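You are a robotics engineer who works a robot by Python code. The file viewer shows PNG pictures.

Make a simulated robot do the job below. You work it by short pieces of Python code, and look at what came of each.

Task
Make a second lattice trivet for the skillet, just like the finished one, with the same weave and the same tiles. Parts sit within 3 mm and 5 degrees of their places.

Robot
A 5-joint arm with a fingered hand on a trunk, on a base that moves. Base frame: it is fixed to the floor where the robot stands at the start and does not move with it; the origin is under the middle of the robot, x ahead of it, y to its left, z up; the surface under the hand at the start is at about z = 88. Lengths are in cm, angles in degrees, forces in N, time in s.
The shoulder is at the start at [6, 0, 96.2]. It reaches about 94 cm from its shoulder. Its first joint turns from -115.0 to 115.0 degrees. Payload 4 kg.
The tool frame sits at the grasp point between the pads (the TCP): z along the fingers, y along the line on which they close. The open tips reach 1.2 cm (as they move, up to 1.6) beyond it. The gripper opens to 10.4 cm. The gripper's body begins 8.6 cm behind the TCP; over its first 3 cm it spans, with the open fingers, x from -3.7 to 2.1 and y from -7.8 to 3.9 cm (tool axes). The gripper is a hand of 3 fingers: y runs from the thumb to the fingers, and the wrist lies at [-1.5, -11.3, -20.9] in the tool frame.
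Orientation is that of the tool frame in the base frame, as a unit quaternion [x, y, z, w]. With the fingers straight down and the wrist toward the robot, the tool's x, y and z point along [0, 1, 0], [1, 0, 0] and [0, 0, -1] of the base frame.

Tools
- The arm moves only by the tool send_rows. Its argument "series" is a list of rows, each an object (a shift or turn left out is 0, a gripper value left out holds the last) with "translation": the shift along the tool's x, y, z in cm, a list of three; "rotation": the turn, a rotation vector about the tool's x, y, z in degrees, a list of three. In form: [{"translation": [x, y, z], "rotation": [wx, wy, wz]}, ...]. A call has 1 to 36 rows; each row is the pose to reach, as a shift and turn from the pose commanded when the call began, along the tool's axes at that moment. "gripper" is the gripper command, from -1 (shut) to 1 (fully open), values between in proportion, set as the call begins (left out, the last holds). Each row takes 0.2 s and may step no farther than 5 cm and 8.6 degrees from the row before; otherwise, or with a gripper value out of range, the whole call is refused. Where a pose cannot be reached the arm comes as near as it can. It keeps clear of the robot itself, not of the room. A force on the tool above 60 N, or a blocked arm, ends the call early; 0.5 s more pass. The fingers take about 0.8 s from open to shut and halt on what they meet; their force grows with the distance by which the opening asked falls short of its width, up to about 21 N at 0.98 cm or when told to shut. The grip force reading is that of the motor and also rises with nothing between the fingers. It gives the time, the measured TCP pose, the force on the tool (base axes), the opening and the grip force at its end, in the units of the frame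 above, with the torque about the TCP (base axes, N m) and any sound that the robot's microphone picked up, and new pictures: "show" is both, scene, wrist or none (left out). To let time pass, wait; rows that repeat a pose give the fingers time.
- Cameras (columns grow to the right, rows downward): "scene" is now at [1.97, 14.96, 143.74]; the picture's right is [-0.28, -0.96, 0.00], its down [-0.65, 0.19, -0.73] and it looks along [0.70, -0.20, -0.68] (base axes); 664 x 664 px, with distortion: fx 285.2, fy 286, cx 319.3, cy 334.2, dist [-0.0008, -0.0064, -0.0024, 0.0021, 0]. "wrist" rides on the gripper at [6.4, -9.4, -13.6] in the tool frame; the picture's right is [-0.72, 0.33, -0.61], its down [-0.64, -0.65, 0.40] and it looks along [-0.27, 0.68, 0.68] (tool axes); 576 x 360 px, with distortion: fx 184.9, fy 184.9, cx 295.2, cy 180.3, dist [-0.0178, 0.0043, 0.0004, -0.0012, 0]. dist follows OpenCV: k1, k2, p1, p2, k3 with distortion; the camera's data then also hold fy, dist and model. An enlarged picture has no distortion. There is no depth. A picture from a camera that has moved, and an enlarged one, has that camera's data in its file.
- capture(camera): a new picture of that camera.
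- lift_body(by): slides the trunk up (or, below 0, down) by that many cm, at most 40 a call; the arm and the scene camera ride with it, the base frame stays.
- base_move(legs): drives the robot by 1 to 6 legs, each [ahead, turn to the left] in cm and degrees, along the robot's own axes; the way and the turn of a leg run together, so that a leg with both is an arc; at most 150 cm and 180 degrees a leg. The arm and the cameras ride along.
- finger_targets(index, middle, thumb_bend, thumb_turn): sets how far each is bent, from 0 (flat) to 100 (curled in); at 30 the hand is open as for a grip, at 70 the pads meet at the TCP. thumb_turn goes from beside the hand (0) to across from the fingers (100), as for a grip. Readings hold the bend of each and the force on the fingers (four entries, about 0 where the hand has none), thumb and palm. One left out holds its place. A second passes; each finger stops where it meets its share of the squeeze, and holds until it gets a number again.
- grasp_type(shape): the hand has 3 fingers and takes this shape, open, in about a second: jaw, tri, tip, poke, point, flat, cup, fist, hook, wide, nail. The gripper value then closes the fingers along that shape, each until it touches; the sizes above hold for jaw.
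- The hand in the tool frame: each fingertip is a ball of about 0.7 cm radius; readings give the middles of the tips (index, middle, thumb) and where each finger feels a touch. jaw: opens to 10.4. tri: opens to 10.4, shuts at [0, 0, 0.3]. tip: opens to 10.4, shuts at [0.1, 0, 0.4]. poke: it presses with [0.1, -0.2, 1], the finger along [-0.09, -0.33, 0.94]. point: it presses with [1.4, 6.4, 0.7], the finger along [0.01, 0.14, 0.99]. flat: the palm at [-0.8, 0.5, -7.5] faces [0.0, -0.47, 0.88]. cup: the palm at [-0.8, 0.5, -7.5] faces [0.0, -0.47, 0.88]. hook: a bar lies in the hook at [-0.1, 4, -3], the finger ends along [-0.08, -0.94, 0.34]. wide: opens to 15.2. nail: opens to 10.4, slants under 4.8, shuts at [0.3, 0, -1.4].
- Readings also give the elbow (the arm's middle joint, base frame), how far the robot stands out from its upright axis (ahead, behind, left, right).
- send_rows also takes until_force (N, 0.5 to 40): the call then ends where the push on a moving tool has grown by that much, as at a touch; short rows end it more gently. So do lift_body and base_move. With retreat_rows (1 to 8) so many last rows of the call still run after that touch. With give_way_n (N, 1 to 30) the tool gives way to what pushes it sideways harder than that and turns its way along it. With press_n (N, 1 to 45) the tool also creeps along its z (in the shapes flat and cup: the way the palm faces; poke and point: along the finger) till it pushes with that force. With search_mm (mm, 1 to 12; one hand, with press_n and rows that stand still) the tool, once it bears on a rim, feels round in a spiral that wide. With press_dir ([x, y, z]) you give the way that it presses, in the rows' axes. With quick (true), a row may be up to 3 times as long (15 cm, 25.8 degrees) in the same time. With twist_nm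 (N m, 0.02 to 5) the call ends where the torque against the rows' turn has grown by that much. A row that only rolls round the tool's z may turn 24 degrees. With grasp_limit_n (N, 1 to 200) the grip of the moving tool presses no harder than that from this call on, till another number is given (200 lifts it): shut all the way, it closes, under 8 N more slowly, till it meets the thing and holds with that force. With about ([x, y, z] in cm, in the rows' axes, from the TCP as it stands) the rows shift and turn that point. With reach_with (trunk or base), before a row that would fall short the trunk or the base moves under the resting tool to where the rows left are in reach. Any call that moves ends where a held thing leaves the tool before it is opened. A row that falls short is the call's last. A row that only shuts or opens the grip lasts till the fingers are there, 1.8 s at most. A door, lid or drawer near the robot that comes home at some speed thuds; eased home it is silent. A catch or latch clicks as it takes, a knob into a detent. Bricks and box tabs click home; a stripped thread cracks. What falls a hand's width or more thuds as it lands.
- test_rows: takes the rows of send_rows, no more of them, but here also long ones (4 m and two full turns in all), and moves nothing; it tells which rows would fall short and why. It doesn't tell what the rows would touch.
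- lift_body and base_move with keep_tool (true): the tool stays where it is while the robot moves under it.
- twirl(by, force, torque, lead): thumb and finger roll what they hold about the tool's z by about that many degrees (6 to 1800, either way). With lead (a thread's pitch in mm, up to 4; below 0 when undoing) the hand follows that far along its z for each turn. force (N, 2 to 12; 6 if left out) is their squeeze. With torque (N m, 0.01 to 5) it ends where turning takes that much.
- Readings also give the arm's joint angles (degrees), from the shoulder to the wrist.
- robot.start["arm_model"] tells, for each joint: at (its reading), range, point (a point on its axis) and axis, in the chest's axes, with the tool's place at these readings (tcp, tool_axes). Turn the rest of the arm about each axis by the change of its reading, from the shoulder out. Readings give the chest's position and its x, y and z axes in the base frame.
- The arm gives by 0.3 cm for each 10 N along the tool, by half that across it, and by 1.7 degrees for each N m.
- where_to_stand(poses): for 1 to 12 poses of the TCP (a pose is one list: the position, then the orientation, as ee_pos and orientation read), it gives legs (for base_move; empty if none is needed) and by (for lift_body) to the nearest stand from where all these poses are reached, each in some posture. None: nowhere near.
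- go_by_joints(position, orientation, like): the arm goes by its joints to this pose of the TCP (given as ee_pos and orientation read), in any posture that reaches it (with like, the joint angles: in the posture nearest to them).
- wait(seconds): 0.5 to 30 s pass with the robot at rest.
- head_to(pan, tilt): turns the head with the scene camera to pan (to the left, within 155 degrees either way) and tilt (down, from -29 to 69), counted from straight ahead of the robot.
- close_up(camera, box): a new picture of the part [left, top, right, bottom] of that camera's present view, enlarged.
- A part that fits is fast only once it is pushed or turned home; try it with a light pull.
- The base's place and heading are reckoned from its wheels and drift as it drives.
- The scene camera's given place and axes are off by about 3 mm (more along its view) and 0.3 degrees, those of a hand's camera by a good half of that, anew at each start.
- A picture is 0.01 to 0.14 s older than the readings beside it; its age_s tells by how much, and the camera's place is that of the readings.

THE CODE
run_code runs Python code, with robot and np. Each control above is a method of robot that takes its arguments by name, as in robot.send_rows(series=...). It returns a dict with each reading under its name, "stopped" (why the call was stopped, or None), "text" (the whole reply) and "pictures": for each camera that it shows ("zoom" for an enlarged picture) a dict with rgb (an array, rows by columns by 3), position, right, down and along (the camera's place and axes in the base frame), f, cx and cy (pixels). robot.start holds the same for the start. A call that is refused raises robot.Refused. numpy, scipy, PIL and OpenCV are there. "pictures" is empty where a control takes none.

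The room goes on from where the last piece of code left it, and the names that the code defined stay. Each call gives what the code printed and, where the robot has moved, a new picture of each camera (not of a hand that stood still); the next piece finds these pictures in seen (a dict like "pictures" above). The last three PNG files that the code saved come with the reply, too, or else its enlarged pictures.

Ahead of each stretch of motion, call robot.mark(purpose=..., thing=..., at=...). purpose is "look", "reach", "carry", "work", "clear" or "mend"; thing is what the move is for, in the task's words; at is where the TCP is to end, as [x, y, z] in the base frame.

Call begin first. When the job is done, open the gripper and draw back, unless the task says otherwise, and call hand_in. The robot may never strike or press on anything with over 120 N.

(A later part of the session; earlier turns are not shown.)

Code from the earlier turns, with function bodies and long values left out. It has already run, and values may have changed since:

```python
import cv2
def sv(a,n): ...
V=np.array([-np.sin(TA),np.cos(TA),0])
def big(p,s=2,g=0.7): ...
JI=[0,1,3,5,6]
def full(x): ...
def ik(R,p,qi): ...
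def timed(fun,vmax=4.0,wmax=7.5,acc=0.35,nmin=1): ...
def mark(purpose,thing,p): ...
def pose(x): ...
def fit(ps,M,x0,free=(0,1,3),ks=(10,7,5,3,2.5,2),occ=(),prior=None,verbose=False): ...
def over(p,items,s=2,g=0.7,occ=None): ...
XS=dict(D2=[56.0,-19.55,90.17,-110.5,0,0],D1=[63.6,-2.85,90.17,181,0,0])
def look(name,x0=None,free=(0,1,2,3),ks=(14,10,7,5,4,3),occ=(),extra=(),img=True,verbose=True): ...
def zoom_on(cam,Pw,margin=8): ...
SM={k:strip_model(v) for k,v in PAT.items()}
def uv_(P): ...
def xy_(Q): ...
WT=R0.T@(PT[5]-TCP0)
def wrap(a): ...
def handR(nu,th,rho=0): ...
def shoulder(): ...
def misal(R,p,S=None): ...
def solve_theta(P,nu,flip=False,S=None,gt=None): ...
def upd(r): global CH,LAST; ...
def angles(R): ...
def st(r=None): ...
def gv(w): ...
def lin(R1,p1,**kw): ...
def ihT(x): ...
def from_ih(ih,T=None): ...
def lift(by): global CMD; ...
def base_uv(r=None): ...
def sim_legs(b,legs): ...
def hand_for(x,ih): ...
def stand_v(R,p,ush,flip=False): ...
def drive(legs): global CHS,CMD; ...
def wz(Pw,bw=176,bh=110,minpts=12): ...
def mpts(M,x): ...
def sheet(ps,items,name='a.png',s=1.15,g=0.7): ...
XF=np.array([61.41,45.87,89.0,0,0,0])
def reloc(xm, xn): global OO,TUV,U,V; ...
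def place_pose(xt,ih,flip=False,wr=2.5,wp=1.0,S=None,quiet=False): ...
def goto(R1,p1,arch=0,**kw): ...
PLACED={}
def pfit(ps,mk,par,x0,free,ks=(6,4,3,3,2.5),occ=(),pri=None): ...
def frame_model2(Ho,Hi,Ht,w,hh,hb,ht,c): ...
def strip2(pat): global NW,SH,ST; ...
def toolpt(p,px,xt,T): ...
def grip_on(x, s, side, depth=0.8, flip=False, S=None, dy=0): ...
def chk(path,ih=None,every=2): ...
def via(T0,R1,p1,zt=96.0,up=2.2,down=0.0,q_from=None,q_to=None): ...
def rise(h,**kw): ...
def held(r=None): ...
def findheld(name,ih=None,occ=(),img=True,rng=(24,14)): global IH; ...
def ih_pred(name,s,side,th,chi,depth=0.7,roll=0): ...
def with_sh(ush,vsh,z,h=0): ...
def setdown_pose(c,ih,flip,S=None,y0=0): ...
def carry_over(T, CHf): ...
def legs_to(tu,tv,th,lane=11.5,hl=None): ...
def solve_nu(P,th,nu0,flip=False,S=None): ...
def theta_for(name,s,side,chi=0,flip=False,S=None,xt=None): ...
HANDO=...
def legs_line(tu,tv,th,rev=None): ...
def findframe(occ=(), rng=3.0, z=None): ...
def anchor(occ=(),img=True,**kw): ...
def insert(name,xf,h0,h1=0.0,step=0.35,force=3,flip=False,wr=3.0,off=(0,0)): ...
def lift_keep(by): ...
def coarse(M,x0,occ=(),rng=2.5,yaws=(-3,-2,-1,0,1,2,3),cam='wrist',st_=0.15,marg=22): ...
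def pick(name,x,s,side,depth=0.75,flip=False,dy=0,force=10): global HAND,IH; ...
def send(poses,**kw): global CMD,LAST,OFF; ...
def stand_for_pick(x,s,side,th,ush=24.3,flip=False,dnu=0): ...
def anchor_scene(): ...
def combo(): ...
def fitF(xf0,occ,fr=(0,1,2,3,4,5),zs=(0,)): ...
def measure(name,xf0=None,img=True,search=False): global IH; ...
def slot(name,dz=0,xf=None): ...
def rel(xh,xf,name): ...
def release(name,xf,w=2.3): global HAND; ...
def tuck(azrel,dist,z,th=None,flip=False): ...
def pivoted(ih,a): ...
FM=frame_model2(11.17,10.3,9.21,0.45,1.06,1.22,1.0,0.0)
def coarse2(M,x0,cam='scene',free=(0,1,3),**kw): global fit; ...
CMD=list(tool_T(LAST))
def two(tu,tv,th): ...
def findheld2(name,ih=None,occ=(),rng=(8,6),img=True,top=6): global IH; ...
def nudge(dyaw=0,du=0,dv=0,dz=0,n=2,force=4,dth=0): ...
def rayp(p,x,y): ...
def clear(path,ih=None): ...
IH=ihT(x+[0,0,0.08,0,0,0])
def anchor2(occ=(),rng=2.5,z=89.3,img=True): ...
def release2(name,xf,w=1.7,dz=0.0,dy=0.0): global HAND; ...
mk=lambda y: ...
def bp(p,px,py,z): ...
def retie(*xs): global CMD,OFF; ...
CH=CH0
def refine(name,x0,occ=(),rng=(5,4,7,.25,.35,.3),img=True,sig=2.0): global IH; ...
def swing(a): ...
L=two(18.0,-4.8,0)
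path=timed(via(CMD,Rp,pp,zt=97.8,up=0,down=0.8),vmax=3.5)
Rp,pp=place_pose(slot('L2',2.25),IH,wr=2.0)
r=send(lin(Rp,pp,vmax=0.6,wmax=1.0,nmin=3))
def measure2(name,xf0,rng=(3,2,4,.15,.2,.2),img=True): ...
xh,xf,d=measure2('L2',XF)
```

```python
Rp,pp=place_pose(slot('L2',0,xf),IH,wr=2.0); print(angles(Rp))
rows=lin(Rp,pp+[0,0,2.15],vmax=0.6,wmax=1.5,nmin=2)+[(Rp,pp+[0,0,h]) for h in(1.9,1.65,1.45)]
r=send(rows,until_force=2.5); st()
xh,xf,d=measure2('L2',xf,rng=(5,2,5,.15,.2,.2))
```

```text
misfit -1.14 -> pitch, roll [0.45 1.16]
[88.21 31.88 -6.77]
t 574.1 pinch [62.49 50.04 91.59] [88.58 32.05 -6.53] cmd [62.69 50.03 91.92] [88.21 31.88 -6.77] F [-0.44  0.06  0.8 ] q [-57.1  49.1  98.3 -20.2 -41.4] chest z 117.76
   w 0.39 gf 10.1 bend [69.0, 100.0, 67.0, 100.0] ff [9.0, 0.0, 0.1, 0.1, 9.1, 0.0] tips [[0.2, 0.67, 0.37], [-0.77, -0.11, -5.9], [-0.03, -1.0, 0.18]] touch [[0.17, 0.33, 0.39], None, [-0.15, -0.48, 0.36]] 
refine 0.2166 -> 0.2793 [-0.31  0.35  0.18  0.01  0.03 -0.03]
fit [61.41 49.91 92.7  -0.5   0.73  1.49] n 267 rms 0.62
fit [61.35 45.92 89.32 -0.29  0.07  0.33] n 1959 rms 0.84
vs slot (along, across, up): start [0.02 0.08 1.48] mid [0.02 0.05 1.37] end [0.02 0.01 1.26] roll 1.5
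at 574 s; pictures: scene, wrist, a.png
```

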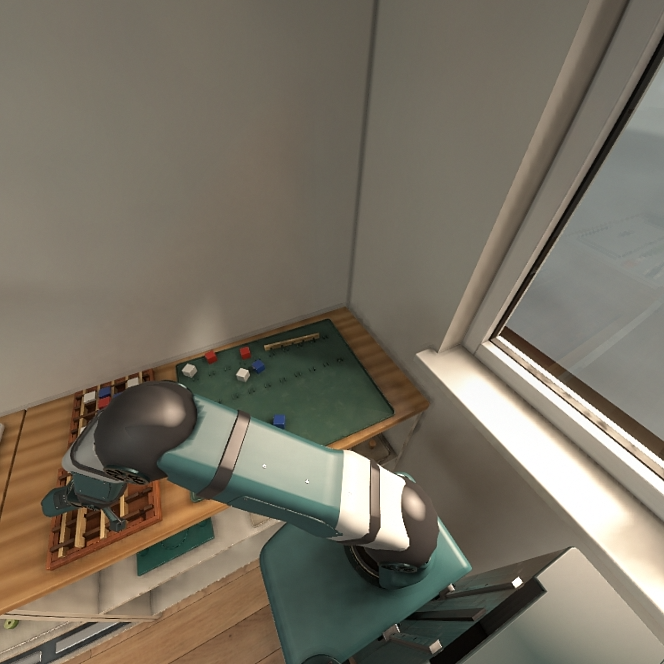

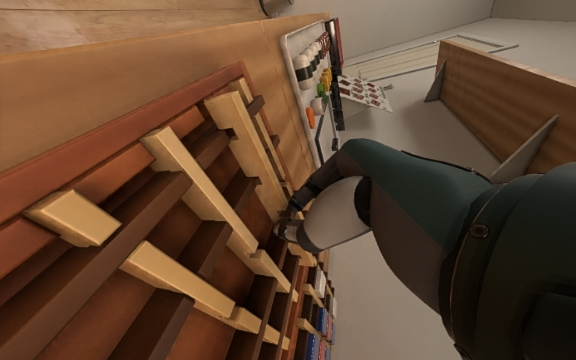

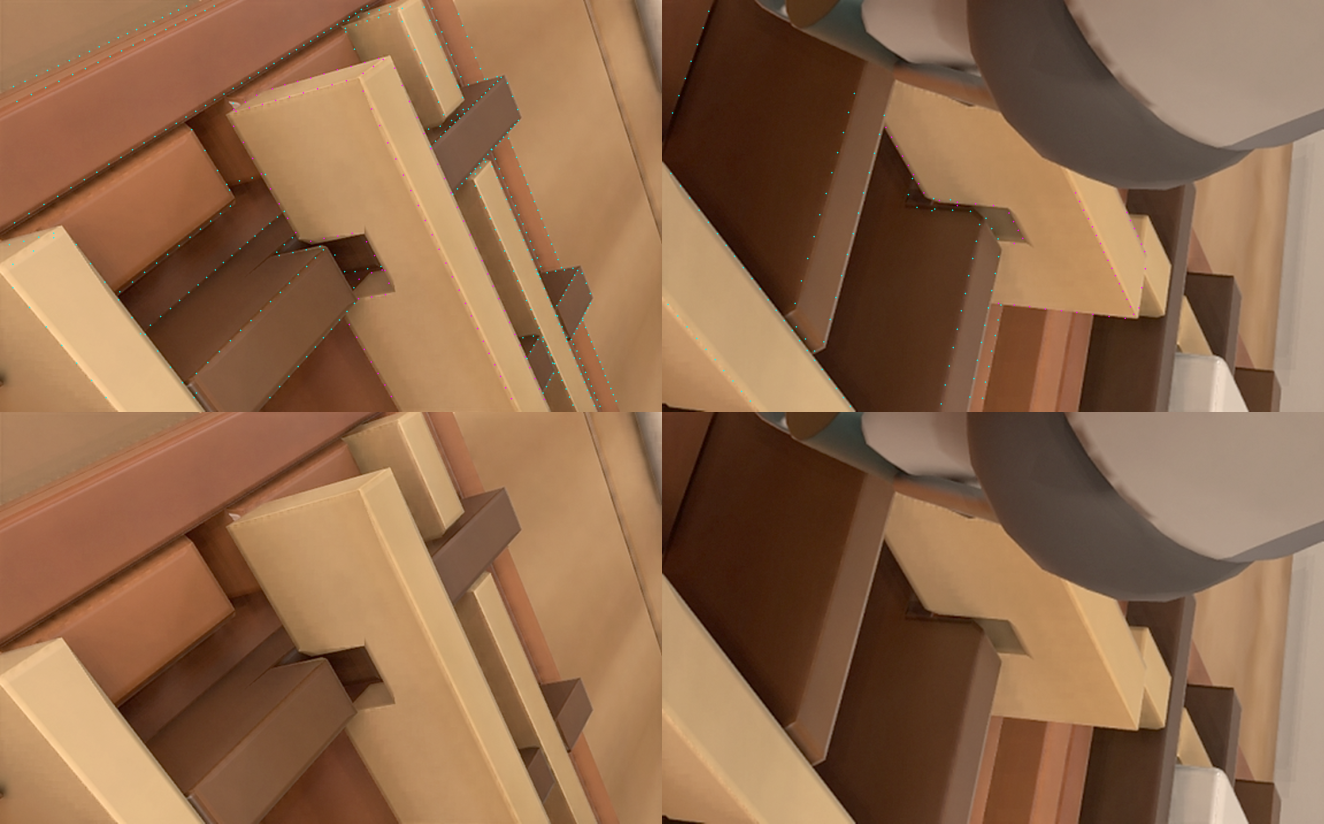

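```python
Ra,pa_=CMD
rows=[(Ra,pa_-0.04*V-[0,0,dz]) for dz in(0.12,0.28,0.44,0.62,0.85,1.08,1.25)]
r=send(rows,until_force=3); st()
xh,xf,d=measure2('L2',xf,rng=(5,2,5,.15,.2,.2))
```

```text
STOPPED stopped in row 5: the force on the tool changed by as much as was asked; the commanded pos
t 575.6 pinch [62.54 50.05 91.37] [88.58 32.05 -6.53] cmd [62.69 49.99 91.53] [88.21 31.88 -6.77] F [-0.42  0.28  2.1 ] q [-57.1  49.5  98.  -20.3 -41.4] chest z 117.76
   w 0.39 gf 9.7 bend [69.0, 100.0, 67.0, 100.0] ff [9.1, 0.0, 0.0, 0.0, 9.3, 0.0] tips [[0.2, 0.67, 0.37], [-0.77, -0.11, -5.9], [-0.03, -1.0, 0.18]] touch [[0.05, 0.3, 0.37], None, [0.15, -0.47, 0.36]] 
refine 0.1551 -> 0.3065 [-1.49 -0.56  0.65 -0.04 -0.02  0.01]
fit [61.37 49.89 92.3  -2.1   0.05  1.77] n 249 rms 0.54
fit [61.35 45.86 89.18 -0.3   0.08  0.31] n 1914 rms 0.87
vs slot (along, across, up): start [0.   0.39 1.12] mid [-0.    0.09  1.12] end [-0.01 -0.22  1.13] roll 1.8
at 576 s; pictures: scene, wrist, a.png
```

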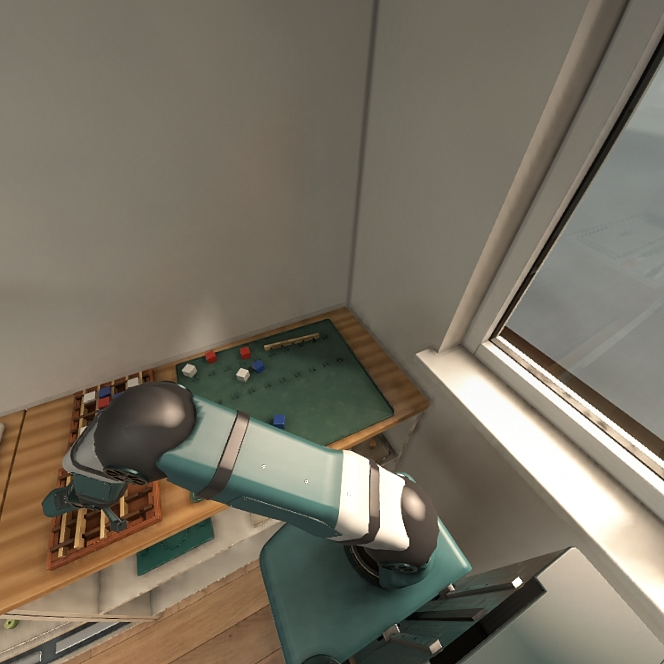

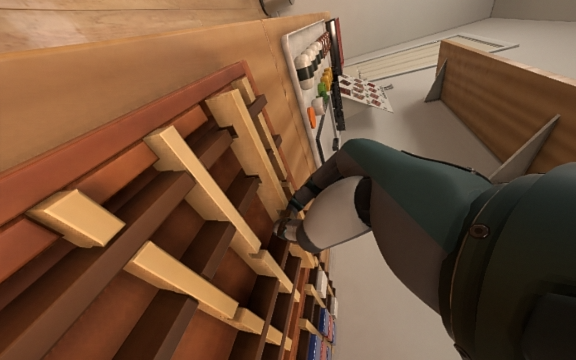

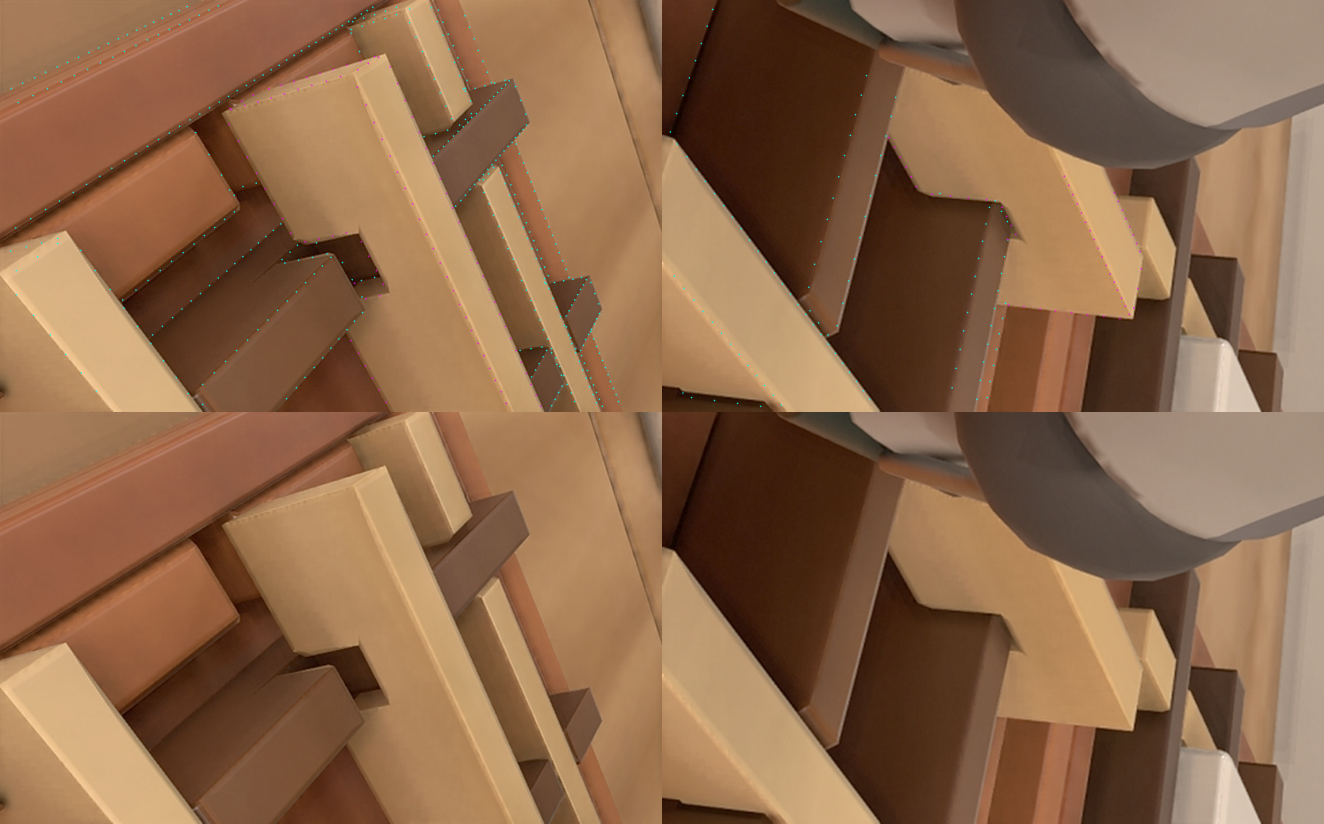

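```python
mark('mend','light strip',xy_(slot('L2')[:3]+[1.3,0,0]))
r=send([(CMD[0],CMD[1]+[0,0,0.3])]); st()
xh,xf,d=measure2('L2',xf,rng=(5,2,5,.15,.2,.2))
```

```text
t 576.1 pinch [62.51 50.1  91.59] [88.58 32.05 -6.53] cmd [62.69 49.99 91.83] [88.21 31.88 -6.77] F [ 0.04 -0.73  0.6 ] q [-57.1  49.2  98.1 -20.1 -41.4] chest z 117.76
   w 0.39 gf 10.1 bend [69.0, 100.0, 67.0, 100.0] ff [9.1, 0.1, 0.0, 0.0, 9.1, 0.0] tips [[0.2, 0.67, 0.37], [-0.77, -0.11, -5.9], [-0.03, -1.0, 0.18]] touch [[0.11, 0.32, 0.4], None, [0.07, -0.49, 0.33]] 
refine 0.2091 -> 0.2759 [-0.3   0.62  1.07  0.01  0.03 -0.05]
fit [61.37 49.89 92.59 -2.22  0.74  2.57] n 270 rms 0.68
fit [61.35 45.86 89.28 -0.3   0.05  0.34] n 1932 rms 0.81
vs slot (along, across, up): start [-0.01  0.43  1.43] mid [-0.02  0.1   1.31] end [-0.03 -0.23  1.2 ] roll 2.6
at 576 s; pictures: scene, wrist, a.png
```

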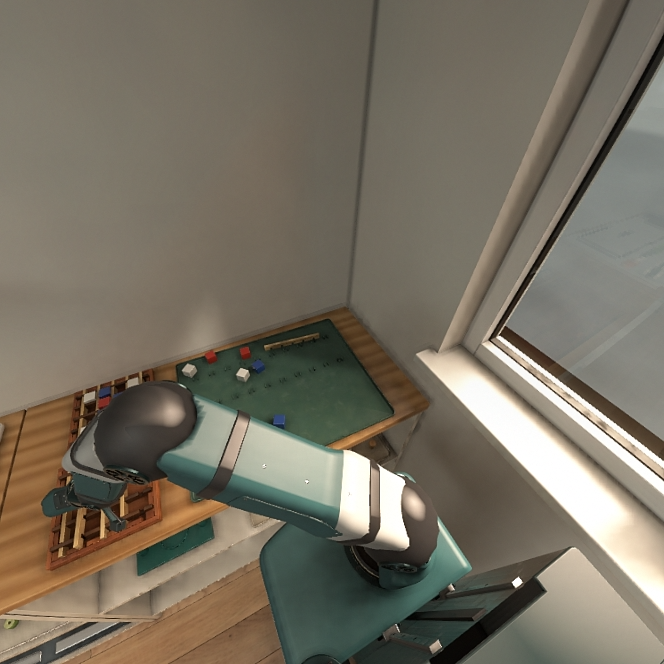

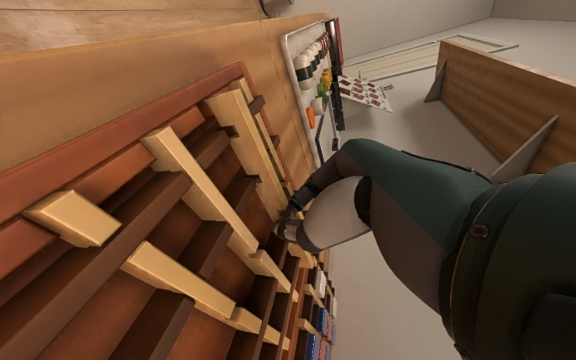

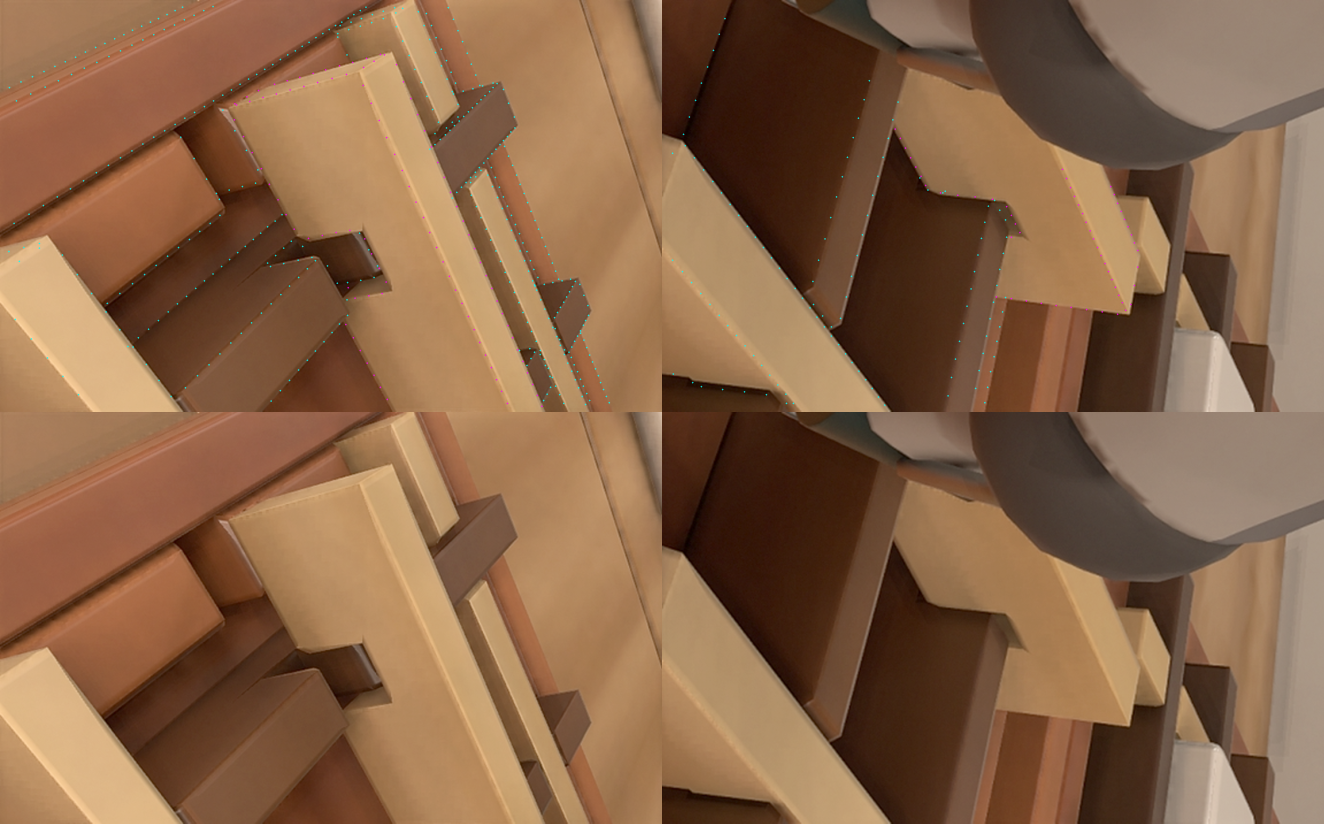

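```python
Rp,pp=place_pose(slot('L2',0,xf),IH,wr=1.5); print(angles(Rp))
r=send(lin(Rp,pp+[0,0,1.38],vmax=0.5,wmax=1.0,nmin=3),gripper=-1,grasp_limit_n=6); st()
xh,xf,d=measure2('L2',xf,rng=(5,3,6,.15,.25,.2))
```

```text
misfit 0.62 -> pitch, roll [-0.32 -0.47]
[90.23 32.88 -4.06]
t 577.7 pinch [62.43 49.92 91.75] [90.09 32.67 -4.14] cmd [62.69 49.98 91.92] [90.23 32.88 -4.06] F [ 0.53  0.61 -0.1 ] q [-57.2  48.9  97.3 -17.3 -43.7] chest z 117.76
   w 0.4 gf 6.3 bend [69.0, 100.0, 67.0, 100.0] ff [6.0, 0.1, 0.0, 0.0, 6.0, 0.0] tips [[0.2, 0.67, 0.37], [-0.77, -0.11, -5.9], [0.13, -1.0, 0.27]] touch [[0.15, 0.26, 0.39], None, [0.07, -0.44, 0.26]] 
refine 0.1913 -> 0.2914 [-1.26 -0.5   0.96  0.    0.01 -0.03]
fit [61.36 49.88 92.63 -1.58 -0.8   0.88] n 275 rms 0.64
fit [61.42 45.88 89.28  0.14 -0.24 -0.03] n 1801 rms 0.83
vs slot (along, across, up): start [-0.01  0.31  1.28] mid [-0.01  0.02  1.37] end [-0.02 -0.27  1.47] roll 0.9
at 578 s; pictures: scene, wrist, a.png
```

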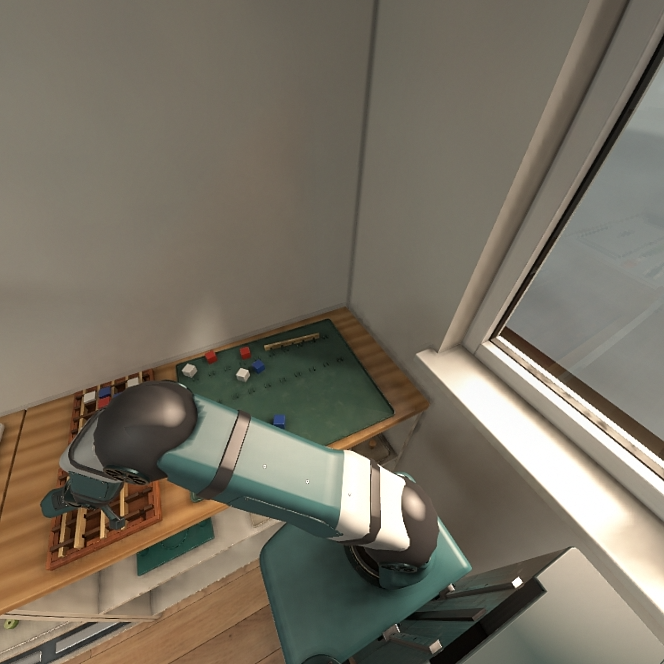

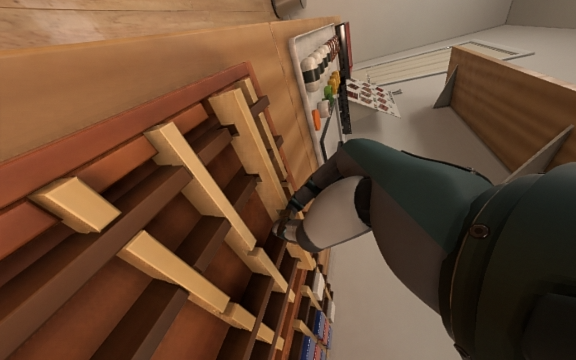

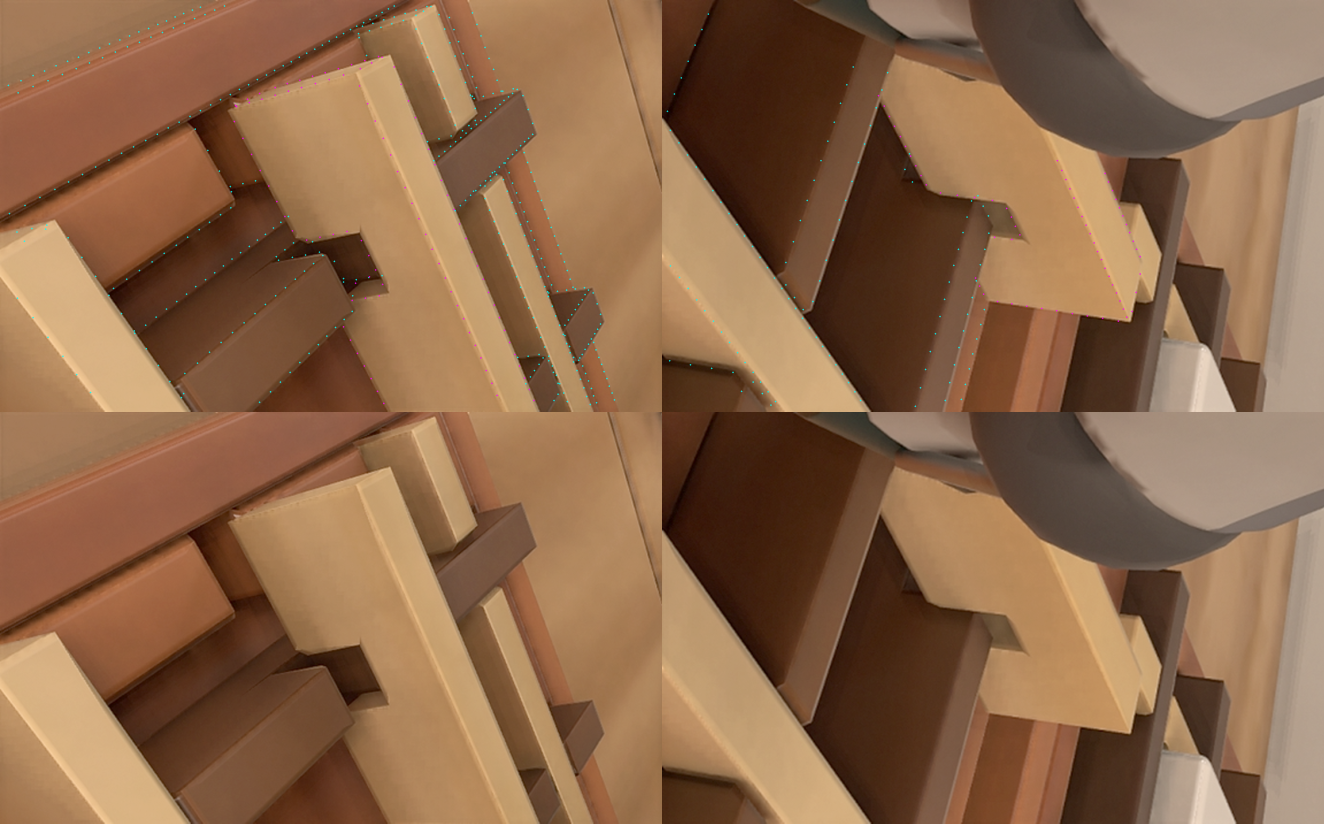

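```python
Rp,pp=place_pose(slot('L2',0,xf),IH,wr=1.5); print(angles(Rp))
r=send(lin(Rp,pp+[0,0,1.42],vmax=0.5,wmax=1.0,nmin=3)); st()
xh,xf,d=measure2('L2',xf,rng=(4,3,5,.15,.25,.2))
```

```text
misfit 2.24 -> pitch, roll [-1.08 -1.68]
[91.92 33.31 -1.47]
t 579.1 pinch [62.49 49.92 91.87] [91.74 33.18 -1.55] cmd [62.7  50.03 91.97] [91.92 33.31 -1.47] F [ 0.24 -0.98 -0.8 ] q [-57.3  48.9  96.1 -14.3 -46.2] chest z 117.76
   w 0.41 gf 5.8 bend [69.0, 100.0, 67.0, 100.0] ff [5.9, 0.0, 0.0, 0.0, 6.0, 0.0] tips [[0.2, 0.67, 0.37], [-0.77, -0.11, -5.9], [0.13, -1.0, 0.27]] touch [[0.1, 0.35, 0.46], None, [0.09, -0.52, 0.29]] 
refine 0.2910 -> 0.2982 [-0.35 -0.27 -0.11  0.01  0.03 -0.02]
fit [61.35 49.91 92.69  0.01 -1.34 -1.62] n 280 rms 0.73
fit [61.39 45.89 89.25 -0.   -0.16  0.04] n 1879 rms 0.82
vs slot (along, across, up): start [ 0.01 -0.02  1.26] mid [ 0.   -0.01  1.46] end [ 0.   -0.01  1.66] roll -1.6
at 579 s; pictures: scene, wrist, a.png
```

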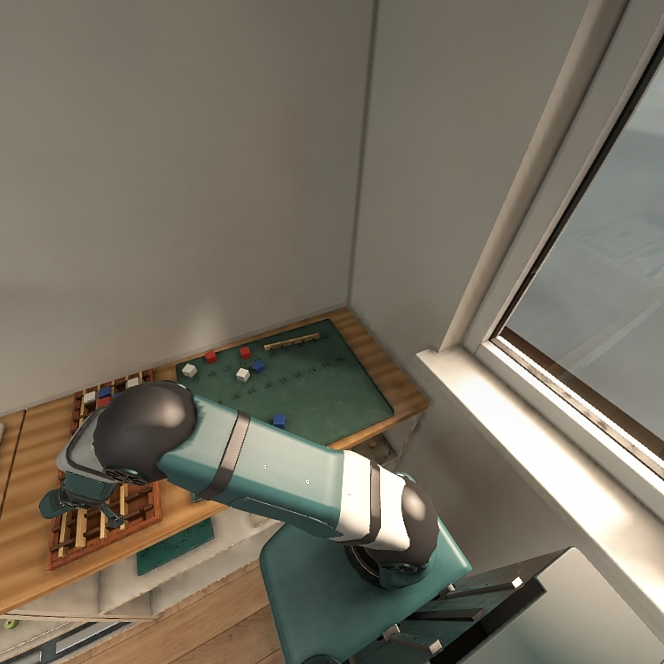

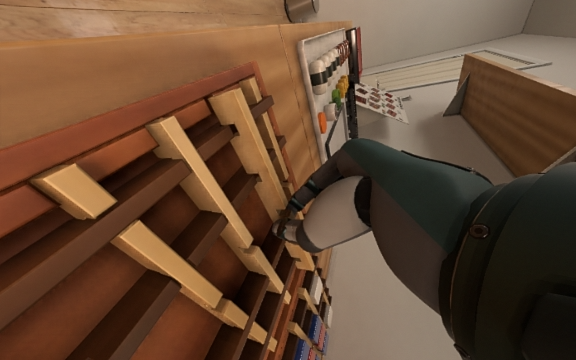

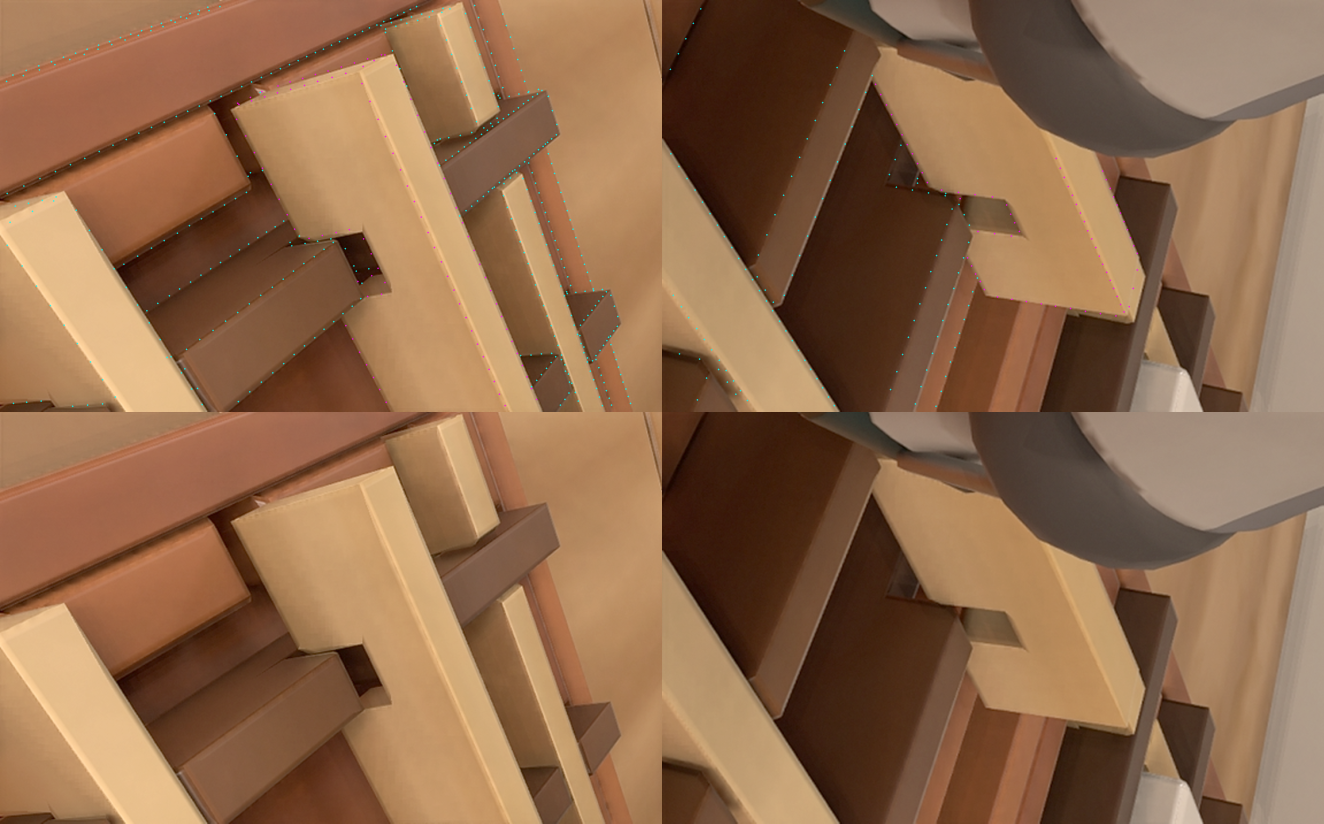

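```python
Ra,pa_=CMD
rows=[(Ra,pa_-[0,0,dz]) for dz in(0.15,0.32,0.5,0.7,0.9,1.1,1.25)]
r=send(rows,until_force=3); st()
xh,xf,d=measure2('L2',xf,rng=(5,3,5,.15,.2,.2))
```

```text
t 580.9 pinch [62.47 50.06 90.47] [91.71 33.2  -1.45] cmd [62.7  50.03 90.72] [91.92 33.31 -1.47] F [-0.12 -0.26 -0.7 ] q [-57.3  50.5  95.6 -15.4 -46.2] chest z 117.76
   w 0.42 gf 6.1 bend [69.0, 100.0, 67.0, 100.0] ff [6.0, 0.0, 0.0, 0.1, 6.1, 0.0] tips [[0.2, 0.67, 0.37], [-0.77, -0.11, -5.9], [0.1, -1.04, 0.22]] touch [[0.07, 0.32, 0.37], None, [0.08, -0.49, 0.38]] 
refine 0.1967 -> 0.3023 [ 0.01  0.81  0.27  0.03  0.05 -0.04]
fit [61.38 49.91 91.47  0.22 -0.32 -1.49] n 211 rms 0.46
fit [61.37 45.9  89.29  0.   -0.13 -0.05] n 1765 rms 0.83
vs slot (along, across, up): start [ 0.02 -0.07  0.17] mid [ 0.02 -0.03  0.2 ] end [0.02 0.   0.24] roll -1.5
at 581 s; pictures: scene, wrist, a.png
```

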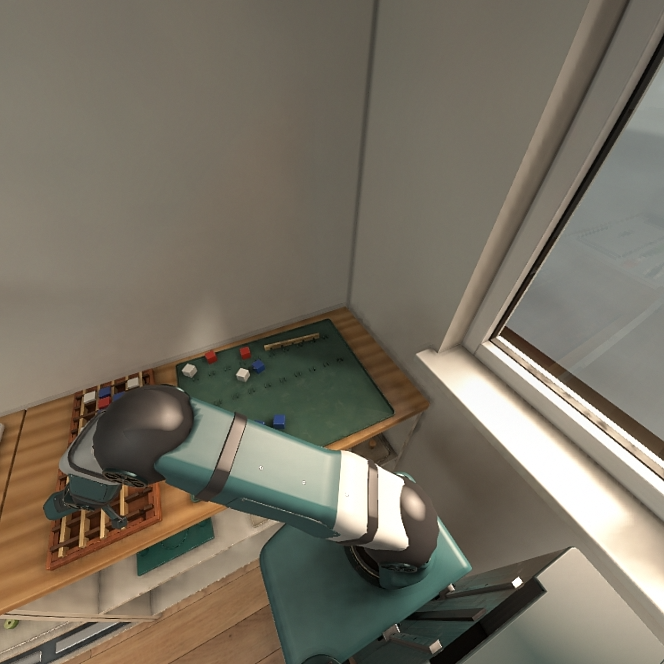

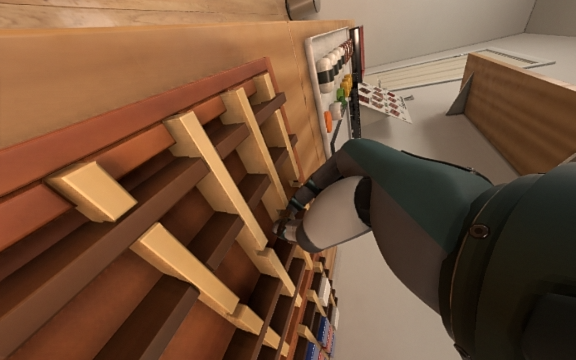

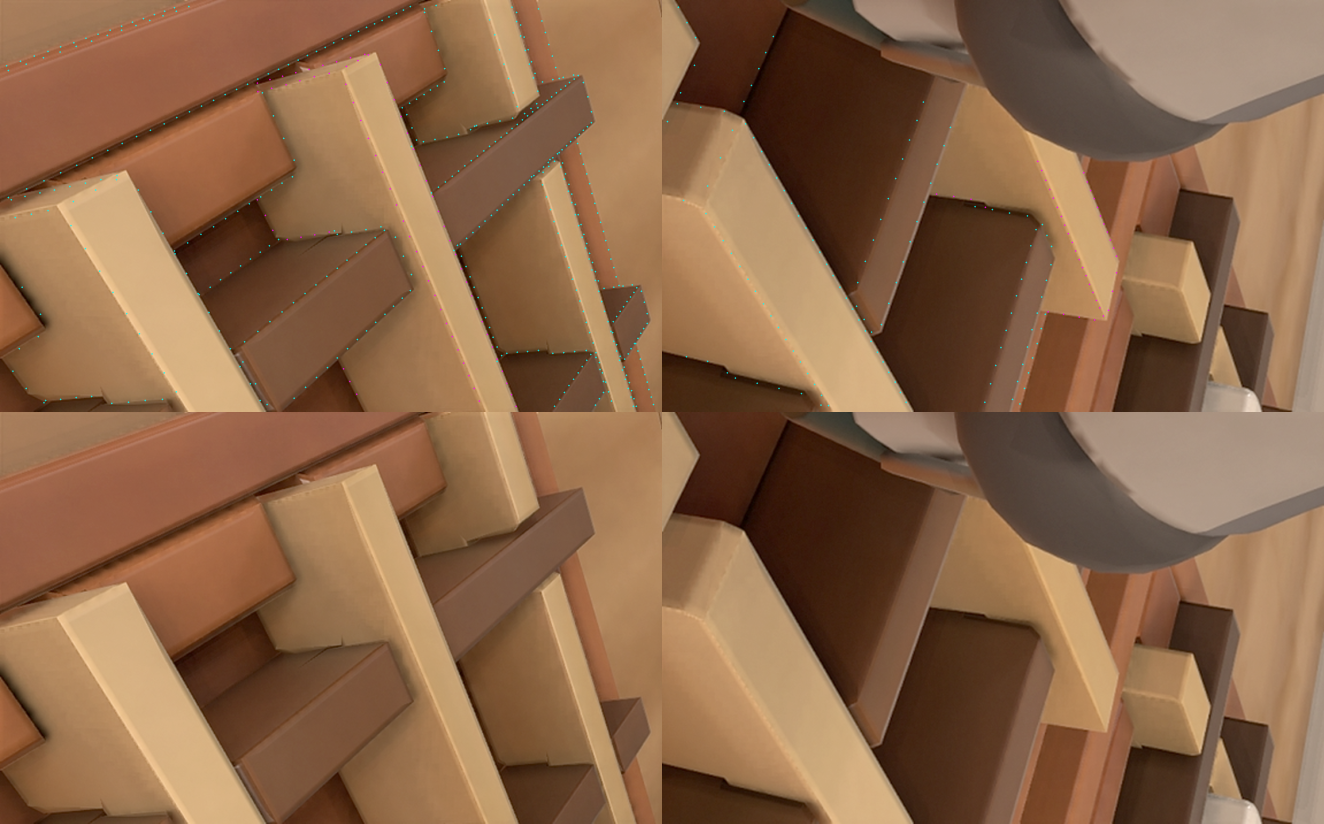

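```python
mark('clear','light strip',CMD[1]+[0,0,6])
r=send([CMD,CMD],gripper=gv(1.6)); st(); HAND=HANDO
M=combo(); xd,pa,pb=look('L2',slot('L2',0,xf),free=range(6),img=False,occ=[(M,xf)],ks=(6,5,4,4,3,3)); d=rel(xd,xf,'L2'); sheet([pa,pb],[(M,xf),(SM['L2'],xd)])
```

```text
t 582.4 pinch [62.46 50.07 90.49] [91.71 33.2  -1.45] cmd [62.7  50.03 90.72] [91.92 33.31 -1.47] F [-0.   -0.18  0.16] q [-57.3  50.5  95.6 -15.4 -46.2] chest z 117.76
   w 1.62 gf 0.0 bend [63.0, 94.0, 63.0, 100.0] ff [0.0, 0.1, 0.1, 0.0, 0.1, 0.0] tips [[0.0, 1.5, 0.52], [-0.89, -0.39, -4.83], [-0.04, -1.55, 0.31]] touch None 
fit [61.39 49.83 91.28  0.17 -0.1   1.29] n 144 rms 0.37
vs slot (along, across, up): start [ 0.02 -0.06  0.02] mid [ 0.02 -0.03  0.01] end [ 0.02 -0.01  0.01] roll 1.3
at 582 s; pictures: scene, wrist, a.png
```

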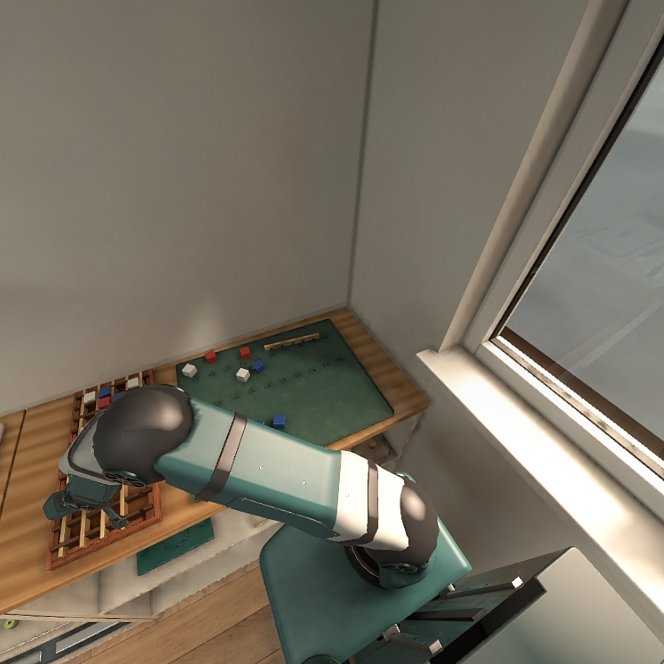

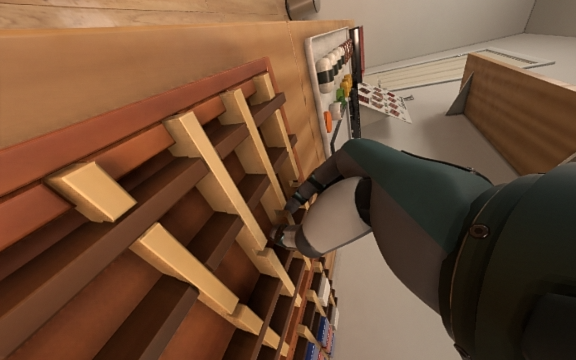

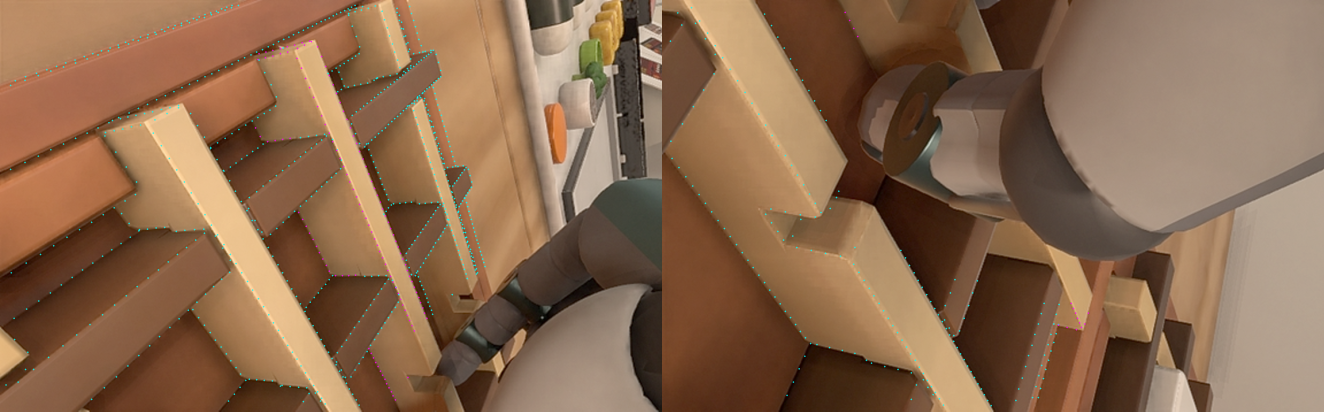

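```python
PLACED['L2']=1; reloc(xf,XF); XF[2]=xf[2]; print(base_uv(),uv_(shoulder()))
x=XS['D3']; CH0=CH
for s in(-2,-1.6):
  for zc in(117.7,124,128):
    CH=(CH0[0],CH0[1]*[1,1,0]+[0,0,zc]); th,R,p=grip_on(x,s,-1,0.6); q,e=ik(R,p,full([-20,20,130,-20,30])); q2,e2=ik(R,p+[0,0,5],q); ih=(R.T@pose(x)[0],R.T@(pose(x)[1]-p)); Rh,ph=hand_for(slot('D3'),ih)
    print('D3',s,zc,round(th,1),q[JI].round(0),round(e,2),q2[JI].round(0),round(e2,2),'place v',round(stand_v(Rh,ph,24.0),1))
CH=CH0
xl=XS['L5']*[1,1,1,0,0,0]+[0,0,0,82.5-180,0,0]
th,R,p=grip_on(xl,0,1,0.6); print('L5',th,ik(R,p,full([10,60,80,10,0]))); ih=(R.T@pose(xl)[0],R.T@(pose(xl)[1]-p))
for c in([66,-12],[62,-12],[66,-16],[62,-16],[58,-14],[66,-10]):
    xs,_=setdown_pose([*c,90.13],ih,False,y0=-100)
    out=[]
    for vs in(30,35,40):
        CH=with_sh(24,vs,117.7); th2,R2,p2=grip_on(xs,-2.3,1,0.55); q,e=ik(R2,p2,full([50,50,90,0,-45])); CH=CH0; out.append((round(th2,1),round(e,2)))
    print(c,xs[3].round(1),out)
for th in(32,34,36,38):
    ih2=ih_pred('L5',-2.3,1,th,0,0.55); Rh,ph=hand_for(slot('L5'),ih2); v=stand_v(Rh,ph,24.0); w=uv_(ph+Rh@WT); print(th,round(v,1),np.hypot(w[0]-24,w[1]-v).round(1))
```

```text
[18.38 -5.02 -0.67] [ 24.38  -5.09 117.77]
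D3 -2 117.7 -19.8 [-23.  31. 147. -36.  31.] 2.32 [-23.  19. 147. -21.  30.] 3.08 place v 34.6
D3 -2 124 -19.8 [-23.  47. 147. -55.  31.] 0.0 [-23.  35. 147. -40.  31.] 1.97 place v 34.6
D3 -2 128 -19.8 [-23.  56. 143. -60.  31.] 0.0 [-23.  45. 147. -53.  31.] 0.42 place v 34.6
D3 -1.6 117.7 -20.3 [-23.  32. 147. -36.  31.] 2.23 [-23.  19. 147. -21.  31.] 3.01 place v 33.8
D3 -1.6 124 -20.3 [-23.  47. 147. -55.  32.] 0.0 [-23.  35. 147. -40.  31.] 1.87 place v 33.8
D3 -1.6 128 -20.3 [-23.  56. 142. -60.  32.] 0.0 [-23.  45. 147. -53.  32.] 0.32 place v 33.8
L5 0.8998465304855733 (array([ 8.03, 51.08,  0.  , 90.25,  0.  ,  1.66, -1.5 ]), np.float64(0.00043472902543020603))
[66, -12] -100.1 [(27.7, np.float64(0.0)), (31.7, np.float64(0.0)), (35.7, np.float64(0.0))]
[62, -12] -101.3 [(29.4, np.float64(0.0)), (33.6, np.float64(0.0)), (37.8, np.float64(0.0))]
[66, -16] -105.4 [(25.1, np.float64(0.0)), (28.4, np.float64(0.0)), (31.7, np.float64(0.0))]
[62, -16] -107.0 [(26.2, np.float64(0.0)), (29.6, np.float64(0.0)), (32.9, np.float64(0.0))]
[58, -14] -106.0 [(29.1, np.float64(0.0)), (33.0, np.float64(0.0)), (36.7, np.float64(0.0))]
[66, -10] -97.5 [(29.1, np.float64(0.0)), (33.4, np.float64(0.0)), (37.9, np.float64(0.0))]
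32 -9.2 43.7
34 -6.4 41.0
36 -4.0 38.7
38 -1.9 36.7
at 582 s; pictures: none, as the robot has not moved
```

```python
x,p=coarse2(SM['L5'],xl*[1,1,0,1,1,1]+[0,0,90.4,0,0,0],rng=2.0,st_=0.2,marg=12,yaws=(-3,-1.5,0,1.5,3)); sv(over(p,[(SM['L5'],x)]),'a.png')
XS['L5']=x*[1,1,0,1,1,1]+[0,0,90.3,0,0,0]
th,Rg,pg=grip_on(XS['L5'],0,1,0.55); print(th)
qg,e=ik(Rg,pg+[0,0,3.2],full([10,50,90,0,0]))
path=timed(via(CMD,Rg,pg+[0,0,3.2],zt=98,up=3.2,down=1.2,q_to=qg),vmax=4.5,wmax=8); chk(path,every=3); print(clear(path).round(0).T)
```

```text
coarse 0.0378 -0.6 0.2 0
fit [ 88.35 -13.37  90.4  -97.39   0.     0.  ] n 390 rms 0.65
0.9266309037045185
0 [62.6 50.  91.7] [92. 33. -1.] low 90.6(1) [-57.  50.  96. -15. -46.] e0.00 
3 [67.7 45.7 97.6] [83. 30. -2.] low 96.5(1) [-51.  42.  97.  -7. -42.] e0.00 
6 [76.4 36.  98. ] [66. 24. -3.] low 96.8(1) [-40.  41.  96.  -4. -34.] e0.00 
9 [83.  24.9 98. ] [48. 18. -4.] low 96.8(1) [-28.  41.  95.  -0. -26.] e0.00 
12 [87.3 12.6 98. ] [30. 12. -3.] low 96.8(1) [-16.  41.  95.   3. -18.] e0.00 
15 [89.1 -0.3 98. ] [11.  6. -2.] low 96.8(1) [ -4.  41.  94.   6. -10.] e0.00 
18 [ 88.5 -12.3  95.8] [-6.  1. -0.] low 94.7(0) [ 7. 43. 93.  6. -2.] e0.00 
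20 [ 88.3 -13.4  93.3] [-7.  1.  0.] low 92.2(0) [ 8. 46. 93.  4. -2.] e0.00 
rows 21 worst ik 0.00
[[91. 93. 95. 96. 97. 97. 97. 97. 97. 97. 97. 97. 97. 97. 97. 97. 97. 96. 95. 93. 92.]
 [64. 64. 66. 69. 72. 75. 78. 81. 84. 86. 88. 90. 92. 93. 93. 94. 94. 93. 93. 93. 93.]]
at 582 s; pictures: a.png
```

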